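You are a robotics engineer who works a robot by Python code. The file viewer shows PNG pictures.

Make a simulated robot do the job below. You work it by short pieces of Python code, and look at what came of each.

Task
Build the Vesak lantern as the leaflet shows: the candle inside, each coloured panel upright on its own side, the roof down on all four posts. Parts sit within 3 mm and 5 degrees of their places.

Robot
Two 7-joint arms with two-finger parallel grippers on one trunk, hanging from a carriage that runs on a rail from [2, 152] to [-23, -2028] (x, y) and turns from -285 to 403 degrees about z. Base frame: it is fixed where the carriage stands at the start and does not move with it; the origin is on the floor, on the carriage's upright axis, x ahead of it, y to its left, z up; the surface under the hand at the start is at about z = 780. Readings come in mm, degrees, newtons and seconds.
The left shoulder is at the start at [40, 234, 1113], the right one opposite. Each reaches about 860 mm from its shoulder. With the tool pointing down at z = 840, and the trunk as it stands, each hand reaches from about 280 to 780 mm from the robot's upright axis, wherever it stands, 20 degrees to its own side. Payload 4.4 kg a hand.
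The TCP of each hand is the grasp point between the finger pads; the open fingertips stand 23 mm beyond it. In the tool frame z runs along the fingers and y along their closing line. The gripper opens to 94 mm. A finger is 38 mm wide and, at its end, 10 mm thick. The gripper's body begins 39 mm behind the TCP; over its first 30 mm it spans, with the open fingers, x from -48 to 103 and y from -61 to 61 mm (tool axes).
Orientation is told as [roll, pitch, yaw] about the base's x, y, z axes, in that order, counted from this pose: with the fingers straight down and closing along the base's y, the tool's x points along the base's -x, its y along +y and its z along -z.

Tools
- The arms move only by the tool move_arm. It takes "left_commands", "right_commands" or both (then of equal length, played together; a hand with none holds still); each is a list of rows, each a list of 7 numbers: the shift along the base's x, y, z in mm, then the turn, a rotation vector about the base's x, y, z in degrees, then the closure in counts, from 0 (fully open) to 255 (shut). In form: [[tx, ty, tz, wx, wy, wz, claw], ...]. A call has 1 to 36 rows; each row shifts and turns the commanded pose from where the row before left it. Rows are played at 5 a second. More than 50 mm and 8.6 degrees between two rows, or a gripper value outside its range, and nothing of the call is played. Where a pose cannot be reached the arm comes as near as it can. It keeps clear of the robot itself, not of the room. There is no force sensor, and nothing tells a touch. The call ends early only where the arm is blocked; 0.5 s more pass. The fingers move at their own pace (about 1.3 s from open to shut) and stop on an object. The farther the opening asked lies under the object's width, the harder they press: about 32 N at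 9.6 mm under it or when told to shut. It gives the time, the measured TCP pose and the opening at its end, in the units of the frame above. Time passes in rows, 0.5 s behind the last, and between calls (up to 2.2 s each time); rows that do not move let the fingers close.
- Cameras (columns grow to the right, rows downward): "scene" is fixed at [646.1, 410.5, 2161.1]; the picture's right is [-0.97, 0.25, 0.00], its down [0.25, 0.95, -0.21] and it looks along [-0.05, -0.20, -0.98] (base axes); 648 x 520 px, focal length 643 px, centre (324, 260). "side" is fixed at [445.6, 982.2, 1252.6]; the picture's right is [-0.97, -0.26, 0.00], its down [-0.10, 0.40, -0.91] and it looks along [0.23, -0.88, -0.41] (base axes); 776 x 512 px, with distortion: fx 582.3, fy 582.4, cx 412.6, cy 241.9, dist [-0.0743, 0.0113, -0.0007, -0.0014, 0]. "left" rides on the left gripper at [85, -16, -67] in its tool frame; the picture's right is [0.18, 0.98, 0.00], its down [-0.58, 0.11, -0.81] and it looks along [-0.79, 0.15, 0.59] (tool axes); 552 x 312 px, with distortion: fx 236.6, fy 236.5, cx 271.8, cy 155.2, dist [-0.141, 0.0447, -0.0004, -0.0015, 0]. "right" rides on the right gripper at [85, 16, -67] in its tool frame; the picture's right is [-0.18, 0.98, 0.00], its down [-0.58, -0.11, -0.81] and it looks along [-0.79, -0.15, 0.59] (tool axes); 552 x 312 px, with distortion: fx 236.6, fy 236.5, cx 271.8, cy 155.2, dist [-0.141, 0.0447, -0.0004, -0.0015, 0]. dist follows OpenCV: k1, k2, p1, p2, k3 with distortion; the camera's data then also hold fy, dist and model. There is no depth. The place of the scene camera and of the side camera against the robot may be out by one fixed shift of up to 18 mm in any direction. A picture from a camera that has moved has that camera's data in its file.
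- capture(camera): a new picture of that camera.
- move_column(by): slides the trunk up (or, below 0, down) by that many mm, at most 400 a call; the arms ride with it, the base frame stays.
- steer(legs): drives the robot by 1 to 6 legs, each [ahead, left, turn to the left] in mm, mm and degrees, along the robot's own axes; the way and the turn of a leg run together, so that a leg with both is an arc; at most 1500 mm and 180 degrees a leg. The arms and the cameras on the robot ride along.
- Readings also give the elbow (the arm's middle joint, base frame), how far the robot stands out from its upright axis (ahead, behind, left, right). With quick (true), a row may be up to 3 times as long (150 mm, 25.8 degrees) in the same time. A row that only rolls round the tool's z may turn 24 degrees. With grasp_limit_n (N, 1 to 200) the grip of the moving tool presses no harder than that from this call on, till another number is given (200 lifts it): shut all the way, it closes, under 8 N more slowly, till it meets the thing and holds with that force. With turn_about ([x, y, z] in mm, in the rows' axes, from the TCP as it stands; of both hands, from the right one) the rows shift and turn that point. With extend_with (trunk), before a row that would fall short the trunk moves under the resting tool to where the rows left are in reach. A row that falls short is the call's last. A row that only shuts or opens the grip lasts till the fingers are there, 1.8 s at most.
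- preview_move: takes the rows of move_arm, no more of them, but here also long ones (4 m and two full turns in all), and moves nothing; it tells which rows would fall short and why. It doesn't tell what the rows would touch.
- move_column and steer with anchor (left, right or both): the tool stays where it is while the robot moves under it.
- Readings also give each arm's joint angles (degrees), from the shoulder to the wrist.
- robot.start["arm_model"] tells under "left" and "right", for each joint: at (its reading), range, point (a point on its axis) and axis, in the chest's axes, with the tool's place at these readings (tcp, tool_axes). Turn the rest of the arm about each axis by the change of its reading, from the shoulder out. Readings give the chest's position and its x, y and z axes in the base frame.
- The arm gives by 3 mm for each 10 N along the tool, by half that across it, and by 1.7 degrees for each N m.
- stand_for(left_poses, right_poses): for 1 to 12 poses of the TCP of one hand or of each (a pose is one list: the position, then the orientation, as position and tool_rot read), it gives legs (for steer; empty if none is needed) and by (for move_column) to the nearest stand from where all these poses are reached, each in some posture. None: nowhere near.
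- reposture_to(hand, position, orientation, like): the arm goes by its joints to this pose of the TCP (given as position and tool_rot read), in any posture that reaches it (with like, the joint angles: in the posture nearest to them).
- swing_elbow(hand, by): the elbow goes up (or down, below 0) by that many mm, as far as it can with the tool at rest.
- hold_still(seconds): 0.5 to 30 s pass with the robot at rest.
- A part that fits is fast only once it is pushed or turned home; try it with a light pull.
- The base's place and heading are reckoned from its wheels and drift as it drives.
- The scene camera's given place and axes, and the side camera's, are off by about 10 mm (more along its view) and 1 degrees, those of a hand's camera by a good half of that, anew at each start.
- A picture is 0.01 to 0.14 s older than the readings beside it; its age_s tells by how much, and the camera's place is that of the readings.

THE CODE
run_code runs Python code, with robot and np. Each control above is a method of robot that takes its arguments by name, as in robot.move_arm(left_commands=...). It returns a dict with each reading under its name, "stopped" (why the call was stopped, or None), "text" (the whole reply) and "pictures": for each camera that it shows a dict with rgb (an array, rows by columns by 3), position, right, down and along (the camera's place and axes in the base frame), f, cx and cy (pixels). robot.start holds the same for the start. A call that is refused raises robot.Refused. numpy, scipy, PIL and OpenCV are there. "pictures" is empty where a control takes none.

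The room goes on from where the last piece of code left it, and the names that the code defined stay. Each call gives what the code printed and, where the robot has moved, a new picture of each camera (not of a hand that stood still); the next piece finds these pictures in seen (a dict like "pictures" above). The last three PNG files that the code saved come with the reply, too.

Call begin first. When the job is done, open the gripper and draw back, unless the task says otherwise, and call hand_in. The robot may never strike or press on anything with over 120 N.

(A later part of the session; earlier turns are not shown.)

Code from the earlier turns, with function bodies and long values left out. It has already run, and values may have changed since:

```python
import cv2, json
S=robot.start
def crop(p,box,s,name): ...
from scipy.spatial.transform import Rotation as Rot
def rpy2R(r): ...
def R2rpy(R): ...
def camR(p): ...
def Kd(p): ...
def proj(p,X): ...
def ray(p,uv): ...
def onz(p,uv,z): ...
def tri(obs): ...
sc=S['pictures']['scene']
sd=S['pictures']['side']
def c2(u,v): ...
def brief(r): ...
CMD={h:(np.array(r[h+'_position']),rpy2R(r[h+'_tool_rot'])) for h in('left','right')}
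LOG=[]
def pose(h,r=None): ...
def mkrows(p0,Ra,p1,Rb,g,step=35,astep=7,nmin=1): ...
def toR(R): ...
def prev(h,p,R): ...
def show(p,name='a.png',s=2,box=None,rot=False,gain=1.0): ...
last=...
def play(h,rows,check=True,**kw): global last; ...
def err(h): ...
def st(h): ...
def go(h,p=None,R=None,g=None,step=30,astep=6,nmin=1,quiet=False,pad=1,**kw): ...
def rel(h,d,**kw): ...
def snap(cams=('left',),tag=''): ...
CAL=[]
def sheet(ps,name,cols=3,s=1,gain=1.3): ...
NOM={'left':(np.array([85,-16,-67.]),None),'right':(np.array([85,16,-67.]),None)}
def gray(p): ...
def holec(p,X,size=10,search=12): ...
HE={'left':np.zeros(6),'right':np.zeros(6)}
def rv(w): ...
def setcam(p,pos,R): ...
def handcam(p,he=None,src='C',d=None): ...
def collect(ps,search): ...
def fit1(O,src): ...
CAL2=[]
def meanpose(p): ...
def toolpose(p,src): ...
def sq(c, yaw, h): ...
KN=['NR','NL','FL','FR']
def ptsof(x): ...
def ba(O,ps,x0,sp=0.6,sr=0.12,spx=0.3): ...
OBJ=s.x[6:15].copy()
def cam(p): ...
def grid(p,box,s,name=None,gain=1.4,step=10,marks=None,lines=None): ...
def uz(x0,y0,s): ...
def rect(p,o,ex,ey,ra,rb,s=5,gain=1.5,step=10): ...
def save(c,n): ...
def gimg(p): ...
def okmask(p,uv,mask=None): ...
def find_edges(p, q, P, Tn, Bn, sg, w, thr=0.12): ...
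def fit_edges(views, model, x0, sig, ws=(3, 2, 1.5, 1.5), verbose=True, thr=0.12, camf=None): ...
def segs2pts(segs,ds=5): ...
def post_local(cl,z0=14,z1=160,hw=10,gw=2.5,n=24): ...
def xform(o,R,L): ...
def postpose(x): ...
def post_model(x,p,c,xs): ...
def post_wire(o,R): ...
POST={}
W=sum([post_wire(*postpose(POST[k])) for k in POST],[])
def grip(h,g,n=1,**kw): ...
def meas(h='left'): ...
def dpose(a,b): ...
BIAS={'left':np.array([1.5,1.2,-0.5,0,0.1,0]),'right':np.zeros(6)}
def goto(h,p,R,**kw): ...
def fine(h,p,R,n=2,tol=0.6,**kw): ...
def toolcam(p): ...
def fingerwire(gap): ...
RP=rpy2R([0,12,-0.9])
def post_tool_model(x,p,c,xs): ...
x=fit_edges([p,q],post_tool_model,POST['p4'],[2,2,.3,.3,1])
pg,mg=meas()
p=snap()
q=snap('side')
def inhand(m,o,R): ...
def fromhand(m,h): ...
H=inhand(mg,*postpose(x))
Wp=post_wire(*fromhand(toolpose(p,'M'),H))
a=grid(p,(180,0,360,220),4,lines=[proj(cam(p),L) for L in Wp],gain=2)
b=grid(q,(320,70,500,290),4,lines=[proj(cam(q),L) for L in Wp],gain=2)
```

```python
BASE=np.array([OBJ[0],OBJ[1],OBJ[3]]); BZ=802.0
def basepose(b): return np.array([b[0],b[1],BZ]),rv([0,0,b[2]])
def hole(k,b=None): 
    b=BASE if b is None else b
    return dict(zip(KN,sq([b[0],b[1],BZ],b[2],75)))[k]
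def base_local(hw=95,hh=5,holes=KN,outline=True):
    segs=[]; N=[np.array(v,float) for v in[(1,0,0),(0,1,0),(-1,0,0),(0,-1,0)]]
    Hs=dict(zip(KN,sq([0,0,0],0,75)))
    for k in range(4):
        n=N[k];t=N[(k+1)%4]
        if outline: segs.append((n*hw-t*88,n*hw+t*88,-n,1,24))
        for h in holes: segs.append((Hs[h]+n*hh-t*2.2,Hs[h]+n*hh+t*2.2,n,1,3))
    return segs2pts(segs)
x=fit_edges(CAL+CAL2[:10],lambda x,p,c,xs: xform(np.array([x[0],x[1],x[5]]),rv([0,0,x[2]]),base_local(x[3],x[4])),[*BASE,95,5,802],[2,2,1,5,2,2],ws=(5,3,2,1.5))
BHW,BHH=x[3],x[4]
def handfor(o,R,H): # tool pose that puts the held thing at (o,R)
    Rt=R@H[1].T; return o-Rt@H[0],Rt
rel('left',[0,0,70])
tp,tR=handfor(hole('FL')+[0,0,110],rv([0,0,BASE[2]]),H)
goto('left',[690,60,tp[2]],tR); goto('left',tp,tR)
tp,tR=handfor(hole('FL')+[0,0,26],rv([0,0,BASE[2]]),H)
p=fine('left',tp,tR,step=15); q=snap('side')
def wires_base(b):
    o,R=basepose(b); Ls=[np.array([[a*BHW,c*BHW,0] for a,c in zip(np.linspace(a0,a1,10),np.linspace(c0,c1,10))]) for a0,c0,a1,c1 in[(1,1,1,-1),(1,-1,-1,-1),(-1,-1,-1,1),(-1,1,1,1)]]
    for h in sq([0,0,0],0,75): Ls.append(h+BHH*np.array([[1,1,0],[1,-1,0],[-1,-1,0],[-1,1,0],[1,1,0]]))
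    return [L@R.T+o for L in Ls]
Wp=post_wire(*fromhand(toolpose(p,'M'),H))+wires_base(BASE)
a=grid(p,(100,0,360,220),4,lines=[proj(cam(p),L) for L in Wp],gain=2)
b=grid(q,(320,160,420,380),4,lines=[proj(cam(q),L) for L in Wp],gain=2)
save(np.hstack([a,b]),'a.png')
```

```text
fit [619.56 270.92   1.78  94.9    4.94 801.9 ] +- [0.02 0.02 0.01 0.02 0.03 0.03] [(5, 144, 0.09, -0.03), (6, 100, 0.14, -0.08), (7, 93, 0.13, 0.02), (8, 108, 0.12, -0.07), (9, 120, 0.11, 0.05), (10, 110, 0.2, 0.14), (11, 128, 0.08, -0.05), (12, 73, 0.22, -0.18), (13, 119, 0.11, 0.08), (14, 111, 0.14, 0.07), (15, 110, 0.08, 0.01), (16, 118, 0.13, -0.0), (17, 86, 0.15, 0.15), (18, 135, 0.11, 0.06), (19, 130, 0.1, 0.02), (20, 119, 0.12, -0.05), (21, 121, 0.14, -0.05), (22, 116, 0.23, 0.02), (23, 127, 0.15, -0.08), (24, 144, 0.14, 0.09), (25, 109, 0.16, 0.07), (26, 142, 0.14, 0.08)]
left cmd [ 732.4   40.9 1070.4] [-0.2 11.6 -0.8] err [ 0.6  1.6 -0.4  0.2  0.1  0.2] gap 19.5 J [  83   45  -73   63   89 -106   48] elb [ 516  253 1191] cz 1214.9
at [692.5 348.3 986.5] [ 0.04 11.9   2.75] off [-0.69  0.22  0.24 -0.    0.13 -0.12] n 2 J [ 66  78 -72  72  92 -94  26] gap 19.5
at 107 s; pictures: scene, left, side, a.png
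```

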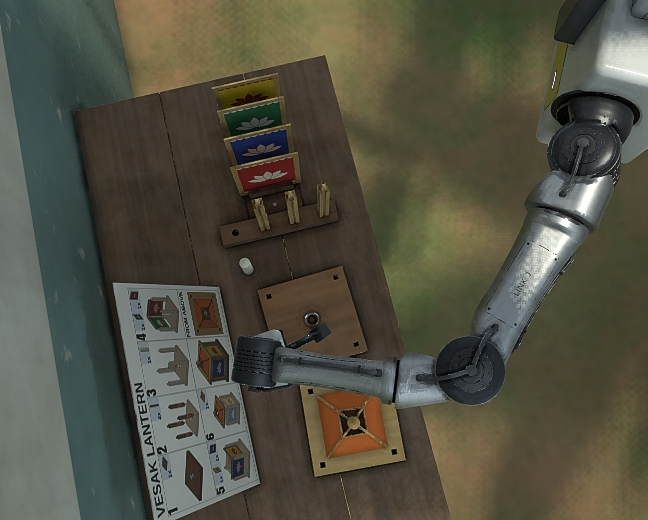

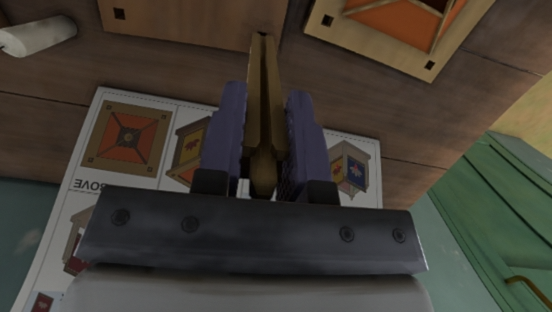

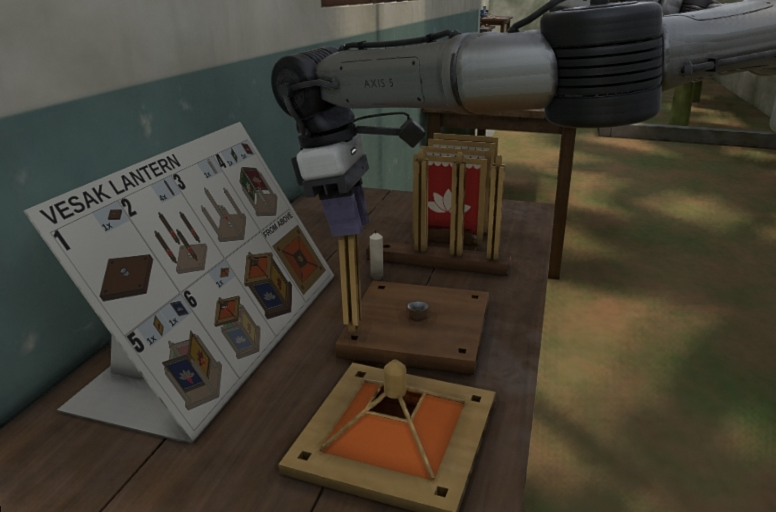

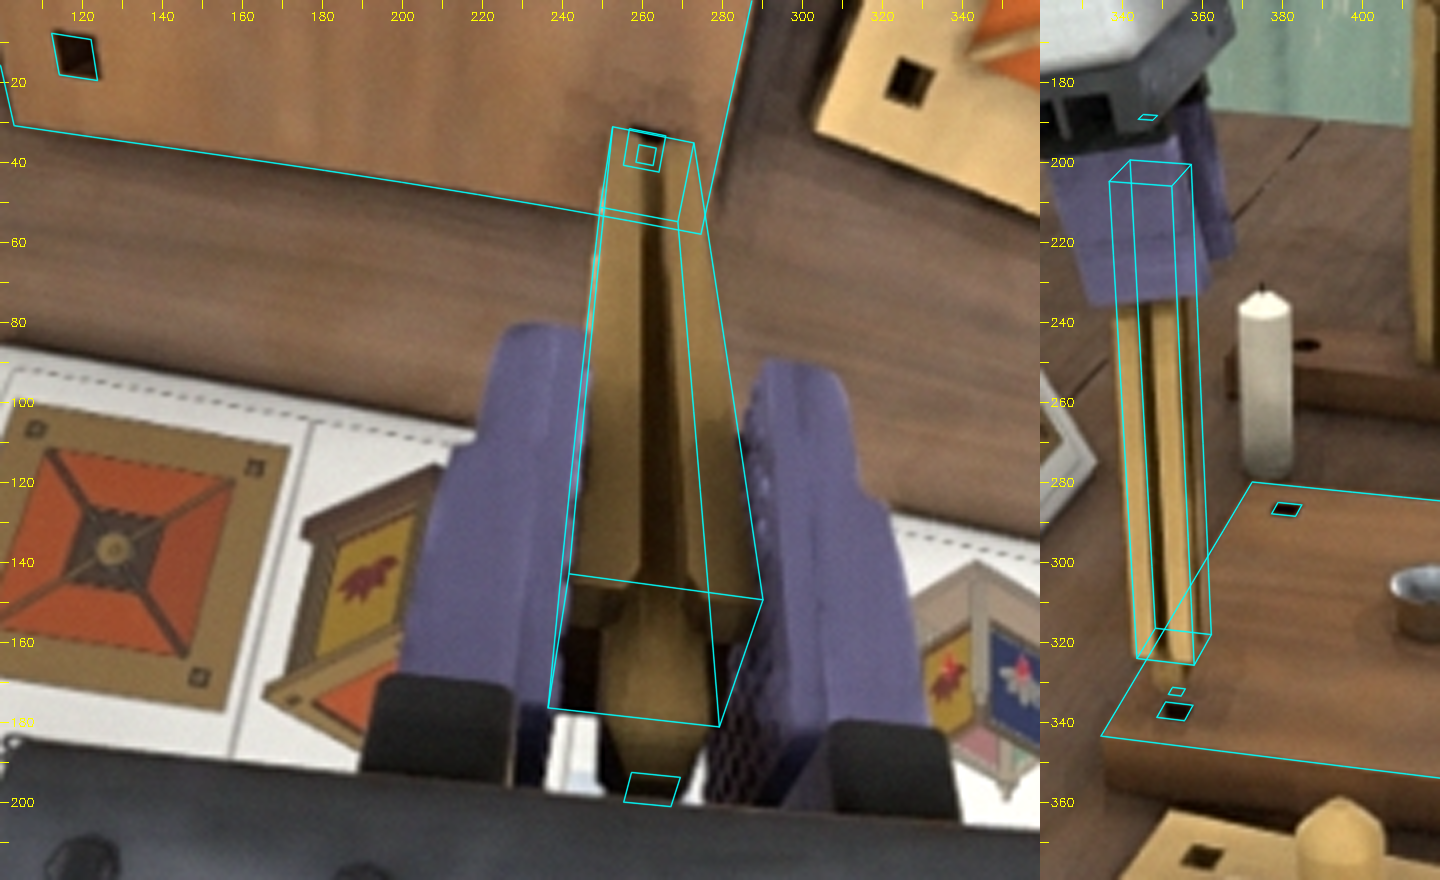

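```python
def gripmask(gap,extra=None):
    tc=toolcam({'cam':'left',**{k:S['pictures']['left'][k] for k in('f','fy','cx','cy','dist')}})
    m=np.ones((312,552),np.uint8)
    cv2.fillPoly(m,[np.array([(100,181),(414,206),(434,275),(445,312),(52,312),(70,255)])],0)
    for s_ in(-1,1):
        for (t,z0,z1) in[(11.5,23.5,5),(15,9,-22),(20,-18,-39)]:
            P=np.array([[a,s_*(gap/2+b),z] for a in(-19.5,19.5) for b in(0,t) for z in(z0,z1)])
            cv2.fillConvexPoly(m,cv2.convexHull(np.round(proj(tc,P)).astype(np.int32)),0)
    return m
def polymask(p,q,P,grow=2):
    m=np.zeros(p['rgb'].shape[:2],np.uint8); P=np.array(P); P=P[(P-q['position'])@q['along']>5]
    if len(P)>2:
        Xc=(P-q['position'])@camR(q); P=P[np.hypot(Xc[:,0],Xc[:,1])/Xc[:,2]<2.2]
    if len(P)>2: cv2.fillConvexPoly(m,cv2.convexHull(np.round(proj(q,P)).astype(np.int32)),1)
    return cv2.dilate(m,np.ones((2*grow+1,)*2,np.uint8)) if grow else m
def cat(*Ls): return tuple(np.concatenate([L[i] for L in Ls]) for i in range(4))
def sub(L,k): return tuple(a[k] for a in L)
def boxocc(c,P,o,R,lo,hi):
    # True where the sight line from c to P passes through the box
    cl=R.T@(c-o); Pl=(P-o)@R; d=Pl-cl; d=np.where(np.abs(d)<1e-9,1e-9,d)
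    t0=(np.array(lo)-cl)/d; t1=(np.array(hi)-cl)/d
    tn=np.minimum(t0,t1).max(1); tf=np.maximum(t0,t1).min(1)
    return (tn<tf)&(tn<0.995)&(tf>0)
PLACED={}
OCC=[]
def occl(c,P,skip=None,extra=()):
    v=np.ones(len(P),bool)
    for k,(o,R) in PLACED.items():
        if k!=skip: v&=~boxocc(c,P,o,R,[-12.5,-12.5,0],[12.5,12.5,188])
    for b in list(OCC)+list(extra): v&=~boxocc(c,P,*b)
    return v
def joint_post(p,q,H,verbose=True):
    m0=toolpose(p,'M'); p['mask']=gripmask(21.5)
    def tool(x): return m0[0]+x[:3],rv(x[3:6])@m0[1]
    def post(x):
        o,R=H; piv=o+R@[0,0,158]; Rn=R@rv(x[8:11]); o2=piv+R@[x[6],x[7],0]-Rn@[0,0,158]
        return fromhand(tool(x),(o2,Rn)),(o2,Rn)
    def camf(v,x): return handcam(v,None,'M',x[:6]) if v['cam']=='left' else cam(v)
    def model(x,v,c,xs):
        o,R=post(xs)[0]; L=post_local(R.T@(c-o),z0=12,z1=160 if v['cam']=='left' else 122)
        Bl=base_local(BHW,BHH); vis=occl(c,xform(*basepose(xs[11:14]),Bl)[0],extra=[(o,R,[-13,-13,-18],[13,13,188])])
        vp=occl(c,xform(o,R,L)[0])
        return cat(xform(*post(x)[0],sub(L,vp)),xform(*basepose(x[11:14]),sub(Bl,vis)))
    x=fit_edges([p,q],model,np.r_[np.zeros(11),BASE],[.5,.5,.5,.15,.15,.15,1,.3,.4,1,.4,.15,.15,.05],camf=camf,verbose=verbose)
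    return tool(x),post(x)[0],post(x)[1],x[11:14]
def squareH(H):
    # flat pads: the post's y axis is the closing line
    o,R=H; y=np.array([0,np.sign(R[1,1]),0.]); z=R[:,2].copy(); z[1]=0; z/=np.linalg.norm(z); o=o.copy(); o[1]=0
    return o,np.c_[np.cross(y,z),y,z]
H=squareH(H)
def report(k,tl,po,b):
    o,R=po; tip=o-18*R[:,2]; e=rv([0,0,b[2]]).T@(tip-hole(k,b))
    w=Rot.from_matrix(R@rv([0,0,b[2]]).T).as_rotvec(degrees=True); print('tip-hole',e,'rot',w,'base',b); return e,w
tl,po,H2,b=joint_post(p,q,H); report('FL',tl,po,b); print(H[0],H2[0])
```

```text
fit [  0.85  -0.38  -0.26  -0.08   0.04  -0.04   0.57   0.14  -0.11   0.03  -0.74 619.54 271.03   1.78] +- [0.49 0.61 0.47 0.16 0.14 0.11 0.49 0.15 0.07 0.19 0.53 0.1  0.15 0.04] [(50, 110, 0.1, 0.06), (51, 207, 0.14, 0.12)]
tip-hole [ 0.09 -0.8   7.99] rot [-0.15  0.2   0.17] base [619.54 271.03   1.78]
[-31.27   0.   155.1 ] [-31.74  -0.15 155.  ]
at 107 s; pictures: none, as the robot has not moved
```

```python
H=H2
rel('left',[-0.1,0.7,-5],step=5)
for dz in(-6,-6,-5):
    rel('left',[0,0,dz],step=3)
p=snap(); q=snap('side'); tl,po,H2,b=joint_post(p,q,H); report('FL',tl,po,b)
Wp=post_wire(*po)+wires_base(b)
a=grid(p,(200,0,320,120),7,gain=2)
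b_=grid(q,(310,280,400,400),7,gain=2)
save(np.hstack([a,b_]),'a.png')
```

```text
left cmd [691.1 346.6 982.2] [-0.2 11.5  2.9] err [ 1.5  2.9 -1.3  0.2  0.3 -0.1] gap 19.5 J [ 65  78 -72  72  92 -93  26] elb [ 418  446 1187] cz 1221.0
left cmd [691.1 346.6 976.2] [-0.2 11.5  2.9] err [ 1.8  0.7 -2.   0.2  0.3 -0.1] gap 19.5 J [ 64  78 -72  72  92 -92  25] elb [ 415  448 1183] cz 1221.0
left cmd [691.1 346.6 970.2] [-0.2 11.5  2.9] err [ 0.8  1.6  0.1  0.2  0.3 -0.1] gap 19.5 J [ 64  78 -72  72  93 -91  25] elb [ 418  446 1181] cz 1221.0
left cmd [691.1 346.6 965.2] [-0.2 11.5  2.9] err [ 1.4  2.6 -1.1  0.2  0.3 -0.1] gap 19.5 J [ 63  78 -73  71  93 -91  25] elb [ 419  444 1182] cz 1221.0
fit [ -0.19  -1.13  -0.05  -0.05   0.06  -0.06  -0.11  -0.05   0.    -0.05  -0.14 619.54 271.04   1.78] +- [0.38 0.52 0.36 0.14 0.13 0.11 0.4  0.12 0.07 0.18 0.35 0.1  0.16 0.04] [(52, 115, 0.11, 0.05), (53, 191, 0.14, 0.13)]
tip-hole [ -0.29  -0.74 -13.61] rot [-0.14  0.12  0.02] base [619.54 271.04   1.78]
at 110 s; pictures: scene, left, side, a.png
```

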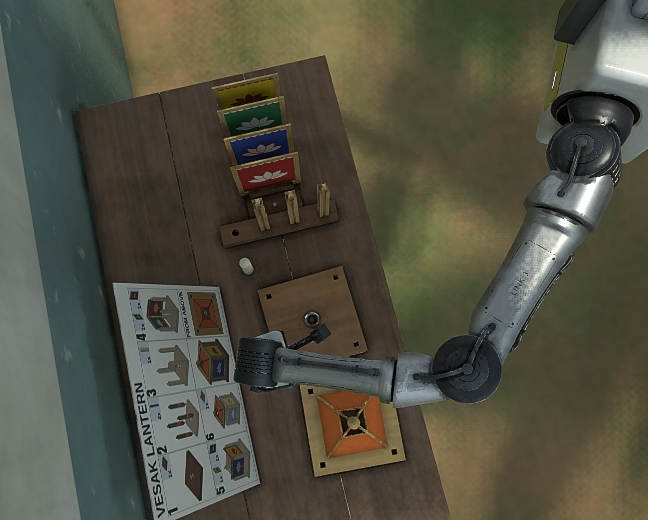

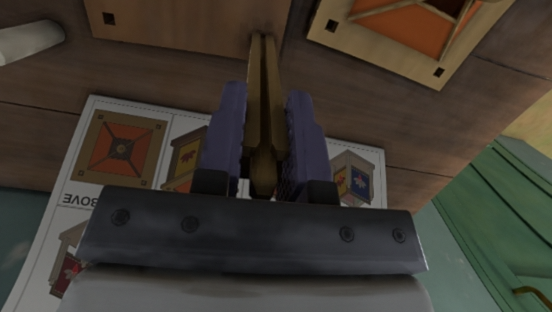

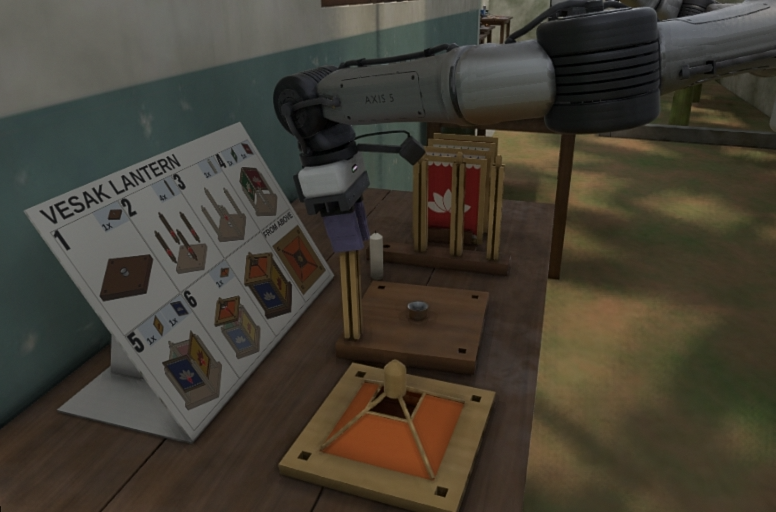

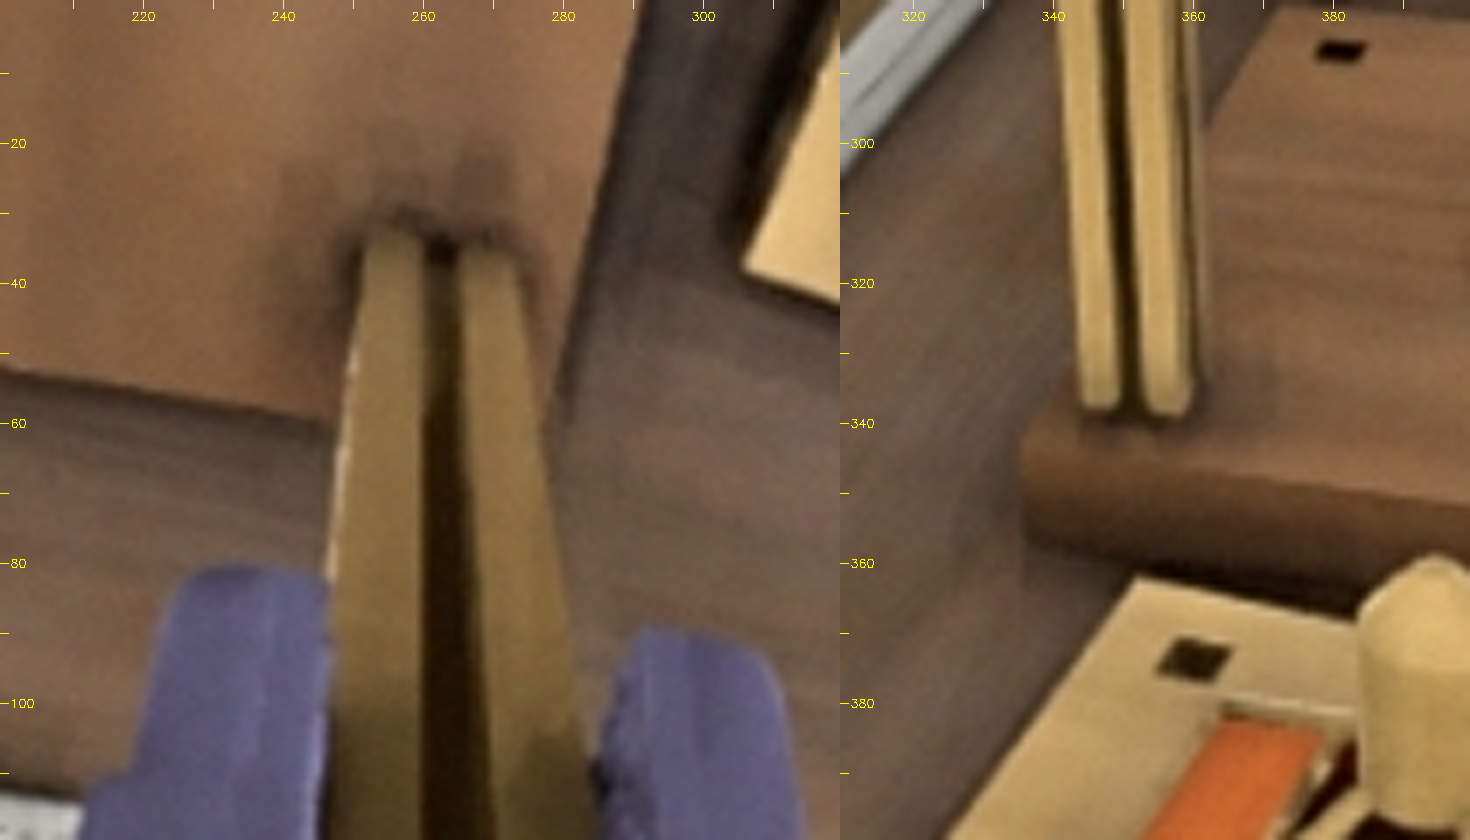

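```python
ims=[]
for dz in(-4,-2,-2):
    rel('left',[0,0.1,dz],step=2); p,m=meas(); q=snap('side'); print(m[0]); ims.append(grid(q,(330,310,380,360),9,gain=2))
tl,po,H2,b=joint_post(p,q,H); report('FL',tl,po,b)
save(np.hstack(ims),'a.png')
```

```text
left cmd [691.1 346.7 961.2] [-0.2 11.5  2.9] err [ 1.2  3.  -0.9  0.2  0.1 -0.1] gap 19.5 J [ 63  78 -73  72  93 -90  25] elb [ 416  448 1181] cz 1221.0
[692.16 349.08 960.27]
left cmd [691.1 346.8 959.2] [-0.2 11.5  2.9] err [ 1.   1.4  1.1  0.3  0.2 -0.2] gap 19.5 J [ 63  78 -73  71  93 -90  25] elb [ 421  445 1181] cz 1221.0
[692.1  347.72 960.01]
left cmd [691.1 346.9 957.2] [-0.2 11.5  2.9] err [ 1.6  2.8  1.8  0.   0.6 -0.1] gap 19.5 J [ 63  78 -73  71  93 -90  25] elb [ 419  441 1182] cz 1221.1
[692.8  349.39 959.78]
fit [  0.44  -0.58   0.13  -0.1   -0.05  -0.03   0.77   1.38  -0.16   0.03   6.68 619.53 271.07   1.79] +- [0.47 0.64 0.41 0.18 0.15 0.11 0.49 0.19 0.07 0.2  0.82 0.1  0.19 0.05] [(58, 118, 0.17, 0.07), (59, 199, 0.14, 0.09)]
tip-hole [  0.26   0.56 -18.32] rot [-0.43  0.39  6.88] base [619.53 271.07   1.79]
at 112 s; pictures: scene, left, side, a.png
```

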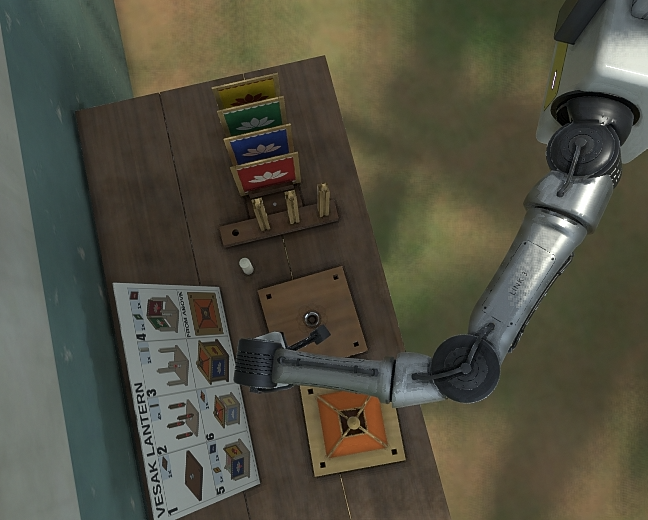

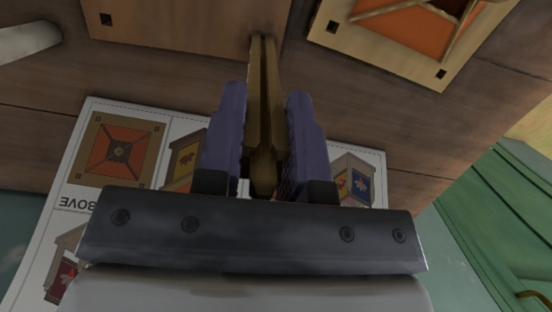

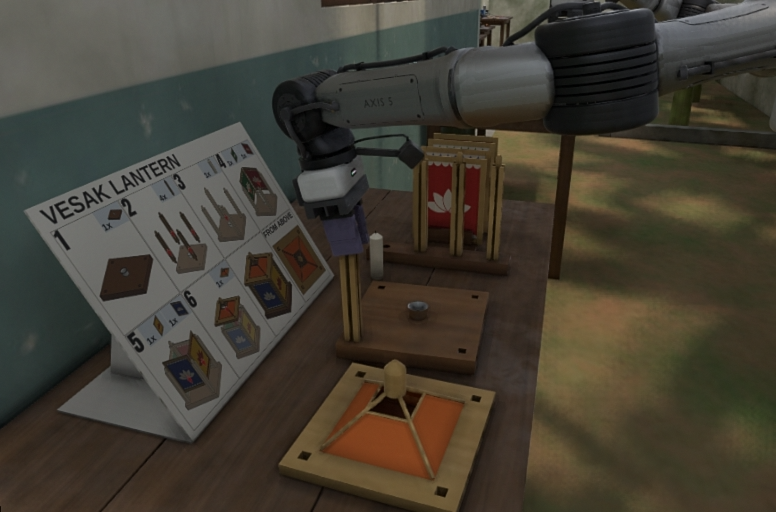

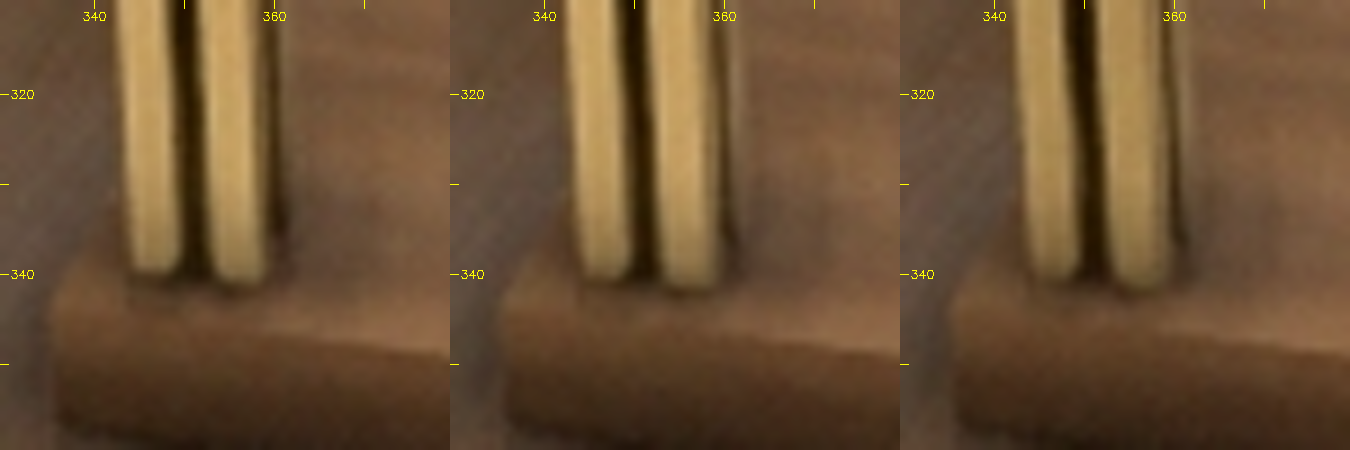

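```python
rel('left',[0,0,2.5],step=3)
grip('left',190); grip('left',120)
p1=snap(); p1['mask']=gripmask(50)
rel('left',[0,0,80],step=15)
p2=snap(); p2['mask']=gripmask(50); q=snap('side')
rel('left',[-60,0,20]); p3=snap(); p3['mask']=gripmask(50)
x=fit_edges([p1,p2,p3,q],post_model,[*hole('FL')[:2],0,0,BASE[2]],[1,1,1,1,2],ws=(2,1.5,1.2)); print(hole('FL'))
Wp=post_wire(*postpose(x))
save(np.hstack([grid(v,(200,0,320,200),4,lines=[proj(cam(v),L) for L in Wp],gain=2) for v in(p1,p2,p3)]),'a.png')
```

```text
left cmd [691.1 346.9 959.7] [-0.2 11.5  2.9] err [ 1.2  3.5 -1.   0.2  0.2 -0.2] gap 19.5 J [ 63  78 -72  71  93 -90  25] elb [ 418  445 1176] cz 1220.8
gap 23.8
gap 49.4
left cmd [ 691.1  346.9 1039.7] [-0.2 11.5  2.9] err [ 4.3  2.5  0.1  0.1  0.2 -0. ] gap 49.4 J [  72   80  -70   74   92 -102   27] elb [ 416  448 1191] cz 1210.7
left cmd [ 631.1  346.9 1059.7] [-0.2 11.5  2.9] err [ 1.8  2.  -0.5  0.1  0.2 -0.1] gap 49.4 J [  70   89  -69   90   96 -101   34] elb [ 368  490 1208] cz 1210.7
fit [691.68 348.72  -0.15  -0.09   2.7 ] +- [0.21 0.11 0.07 0.13 0.28] [(60, 73, 0.4, 0.36), (61, 89, 0.22, 0.21), (63, 86, 0.43, -0.09), (62, 72, 0.17, 0.17)]
[692.16 348.22 802.  ]
at 117 s; pictures: scene, left, side, a.png
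```

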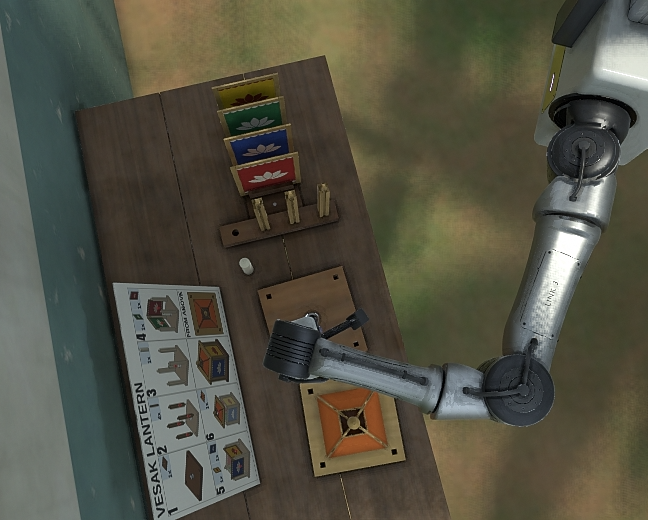

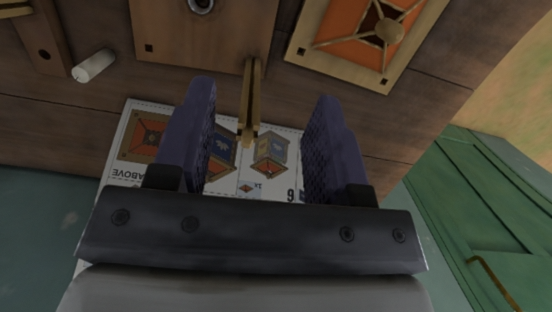

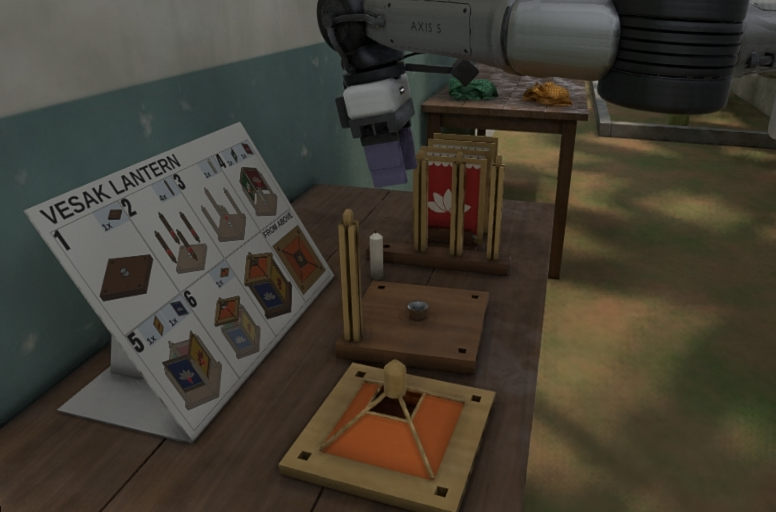

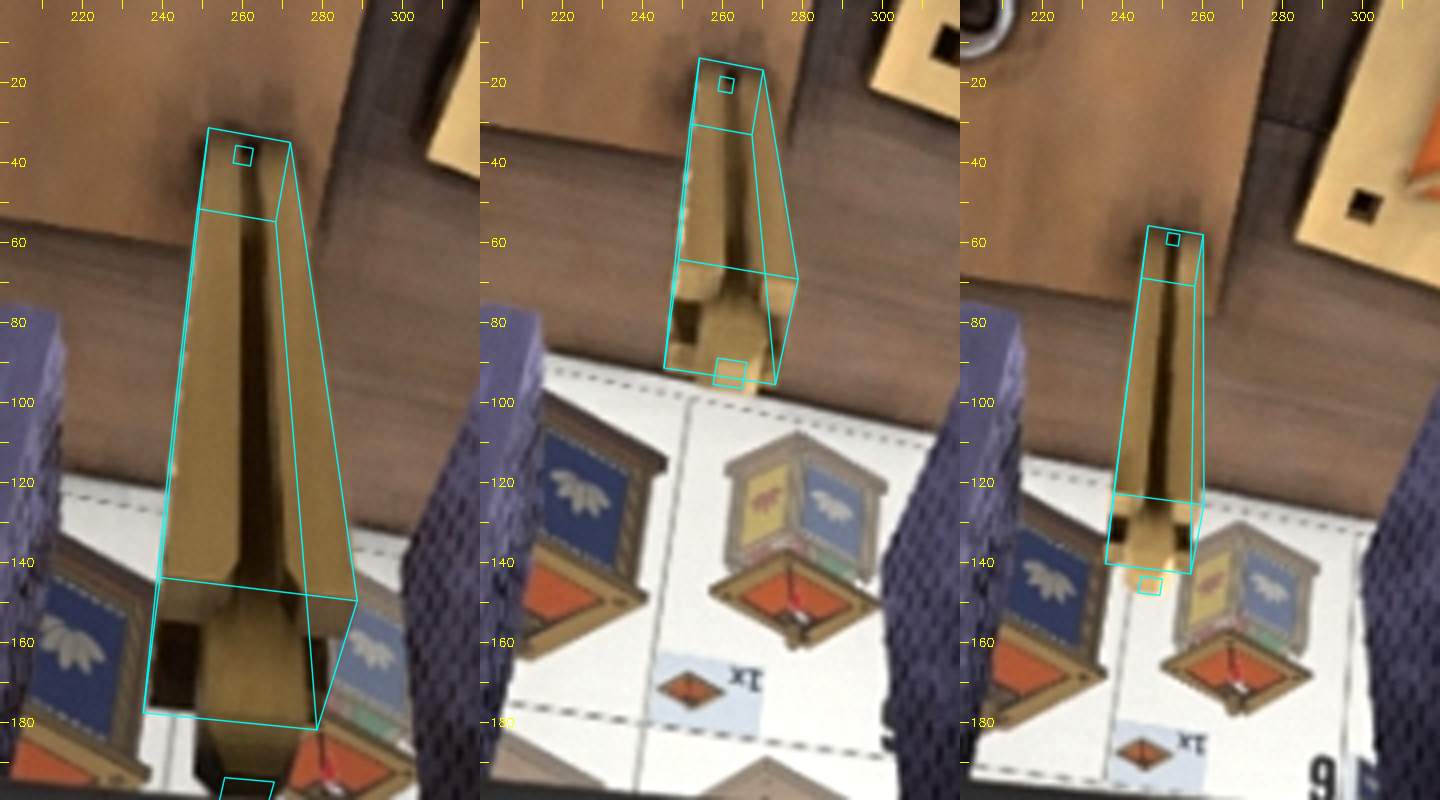

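```python
PLACED['FL']=postpose(x)
_fe=fit_edges
def joint_post(p,q,H,verbose=True):
    m0=toolpose(p,'M'); p['mask']=gripmask(21.5)
    def tool(x): return m0[0]+x[:3],rv(x[3:6])@m0[1]
    def post(x):
        o,R=H; piv=o+R@[0,0,158]; Rn=R@rv(x[8:11]); o2=piv+R@[x[6],x[7],0]-Rn@[0,0,158]
        return fromhand(tool(x),(o2,Rn)),(o2,Rn)
    def camf(v,x): return handcam(v,None,'M',x[:6]) if v['cam']=='left' else cam(v)
    def model(x,v,c,xs):
        o,R=post(xs)[0]; L=post_local(R.T@(c-o),z0=12,z1=160 if v['cam']=='left' else 122)
        Bl=base_local(BHW,BHH); vis=occl(c,xform(*basepose(xs[11:14]),Bl)[0],extra=[(o,R,[-13,-13,-18],[13,13,188])])
        vp=occl(c,xform(o,R,L)[0])
        if v['cam']=='side': vp&=L[3]>0
        return cat(xform(*post(x)[0],sub(L,vp)),xform(*basepose(x[11:14]),sub(Bl,vis)))
    x=fit_edges([p,q],model,np.r_[np.zeros(11),BASE],[.5,.5,.5,.15,.15,.15,.7,.2,.3,.7,.2,.15,.15,.05],ws=(2.5,1.5,1.2,1.2),camf=camf,verbose=verbose)
    return tool(x),post(x)[0],post(x)[1],x[11:14]
def pick_post(k):
    global H
    x0=POST[k]
    goto('left',[x0[0],x0[1],1050],RP)
    p=fine('left',[x0[0],x0[1]+.2,960],RP,step=15,n=1); q=snap('side'); p['mask']=gripmask(50)
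    x=fit_edges([p,q],post_tool_model,x0,[1,1,.2,.2,.5],ws=(2,1.5,1.2))
    m=toolpose(p,'M'); e=m[1].T@(postpose(x)[0]+postpose(x)[1]@[0,0,158]-m[0]); print('post in tool',e)
    assert np.abs(e).max()<2.5
    grip('left',190); grip('left',255,2); assert 18.5<last['left_finger_gap']<21
    pg,mg=meas(); H=squareH(inhand(mg,*postpose(x)))
    rel('left',[0,0,12],step=6,quiet=True); rel('left',[0,0,95],step=25)
def hover_post(k,via=()):
    global H,hp,hq,hv
    tp,tR=handfor(hole(k)+[0,0,107],rv([0,0,BASE[2]]),H)
    for v in via: goto('left',[*v,tp[2]],tR)
    goto('left',tp,tR)
    tp,tR=handfor(hole(k)+[0,0,26],rv([0,0,BASE[2]]),H)
    hp=fine('left',tp,tR,step=15,n=1); hq=snap('side')
    tl,po,H,b=joint_post(hp,hq,H); hv=report(k,tl,po,b)
    Wp=post_wire(*po)+wires_base(b); u=proj(cam(hq),hole(k))[0].astype(int)
    a=grid(hp,(150,0,380,180),4,lines=[proj(cam(hp),L) for L in Wp],gain=2)
    b_=grid(hq,(u[0]-40,u[1]-90,u[0]+40,u[1]+30),6,lines=[proj(cam(hq),L) for L in Wp],gain=2)
    save(np.hstack([a,b_]),'a.png')
pick_post('p3'); hover_post('NR',via=[(660,115),(560,115)])
```

```text
at [667.7  44.8 961.2] [-0.05 11.86 -0.64] off [-0.69  1.06  1.24 -0.05 -0.14  0.27] n 1 J [ 69  52 -71  81  87 -96  57] gap 49.4
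fit [668.11  43.97   0.01  -0.06  -2.2 ] +- [0.2  0.12 0.07 0.14 0.28] [(65, 90, 0.16, 0.11), (66, 90, 0.14, 0.14)]
post in tool [-0.51 -0.9   1.16]
gap 23.7
gap 19.7
left cmd [ 666.7   43.3 1068.1] [-0.1 11.7 -1. ] err [ 0.7  2.1 -0.8  0.   0.1  0. ] gap 19.6 J [  78   52  -68   83   92 -107   60] elb [ 507  301 1169] cz 1210.7
at [547.5 194.  986.7] [ 0.04 11.78  1.5 ] off [-0.05  0.38 -0.48  0.04 -0.14 -0.29] n 1 J [ 60  82 -69 114  93 -89  62] gap 19.6
fit [  0.19  -0.09  -0.12  -0.1   -0.01  -0.07   0.12   0.02  -0.18  -0.09  -1.02 619.49 271.04   1.77] +- [0.34 0.42 0.4  0.12 0.1  0.09 0.39 0.13 0.07 0.23 0.53 0.1  0.17 0.04] [(69, 132, 0.1, 0.07), (70, 147, 0.18, 0.15)]
tip-hole [ 1.03 -0.56  7.4 ] rot [-0.23 -0.25 -1.37] base [619.49 271.04   1.77]
at 133 s; pictures: scene, left, side, a.png
```

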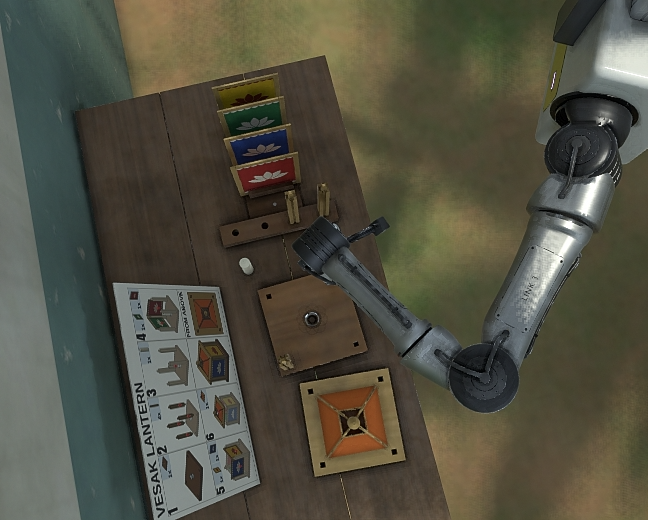

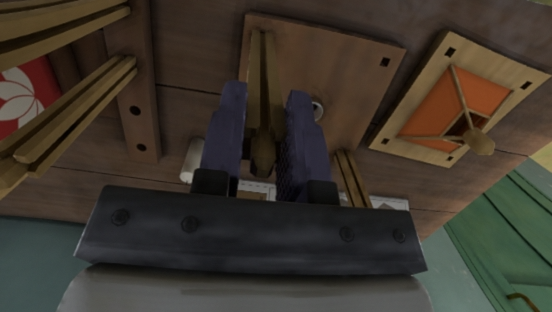

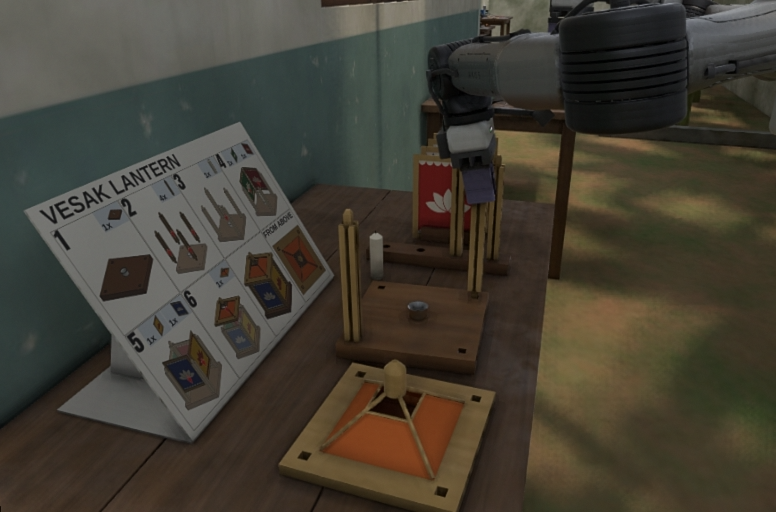

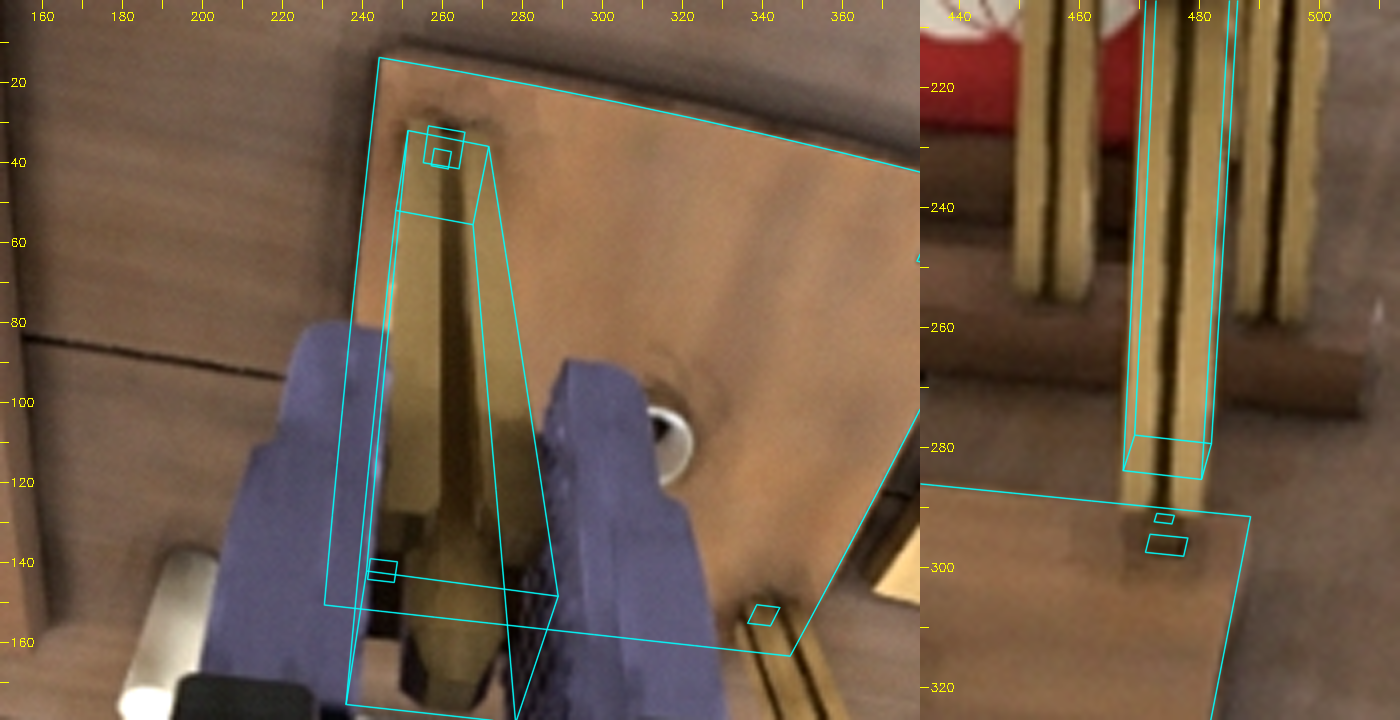

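```python
print([(v['id'],v['cam'],v['P']['left'][0].round(0).tolist(),v['gap']['left']) for v in LOG[64:]])
s2=snap('scene')
a=np.hstack([grid(v,(200,130,370,390),4,gain=1.5) for v in(sc,s2)]); save(a,'a.png')
save(np.hstack([grid(LOG[i],(220,0,310,210),4,gain=2.2) for i in(50,67,68,69)]),'b.png')
save(np.hstack([grid(v,(350,130,520,320),4,gain=2) for v in(sd,hq)]),'c.png')
```

```text
[(64, 'left', [668.0, 42.0, 961.0], 49.4), (65, 'left', [668.0, 45.0, 961.0], 49.4), (66, 'side', [668.0, 45.0, 961.0], 49.4), (67, 'left', [669.0, 45.0, 961.0], 19.7), (68, 'left', [547.0, 195.0, 988.0], 19.6), (69, 'left', [547.0, 194.0, 986.0], 19.6), (70, 'side', [547.0, 194.0, 986.0], 19.6)]
at 133 s; pictures: a.png, b.png, c.png
```

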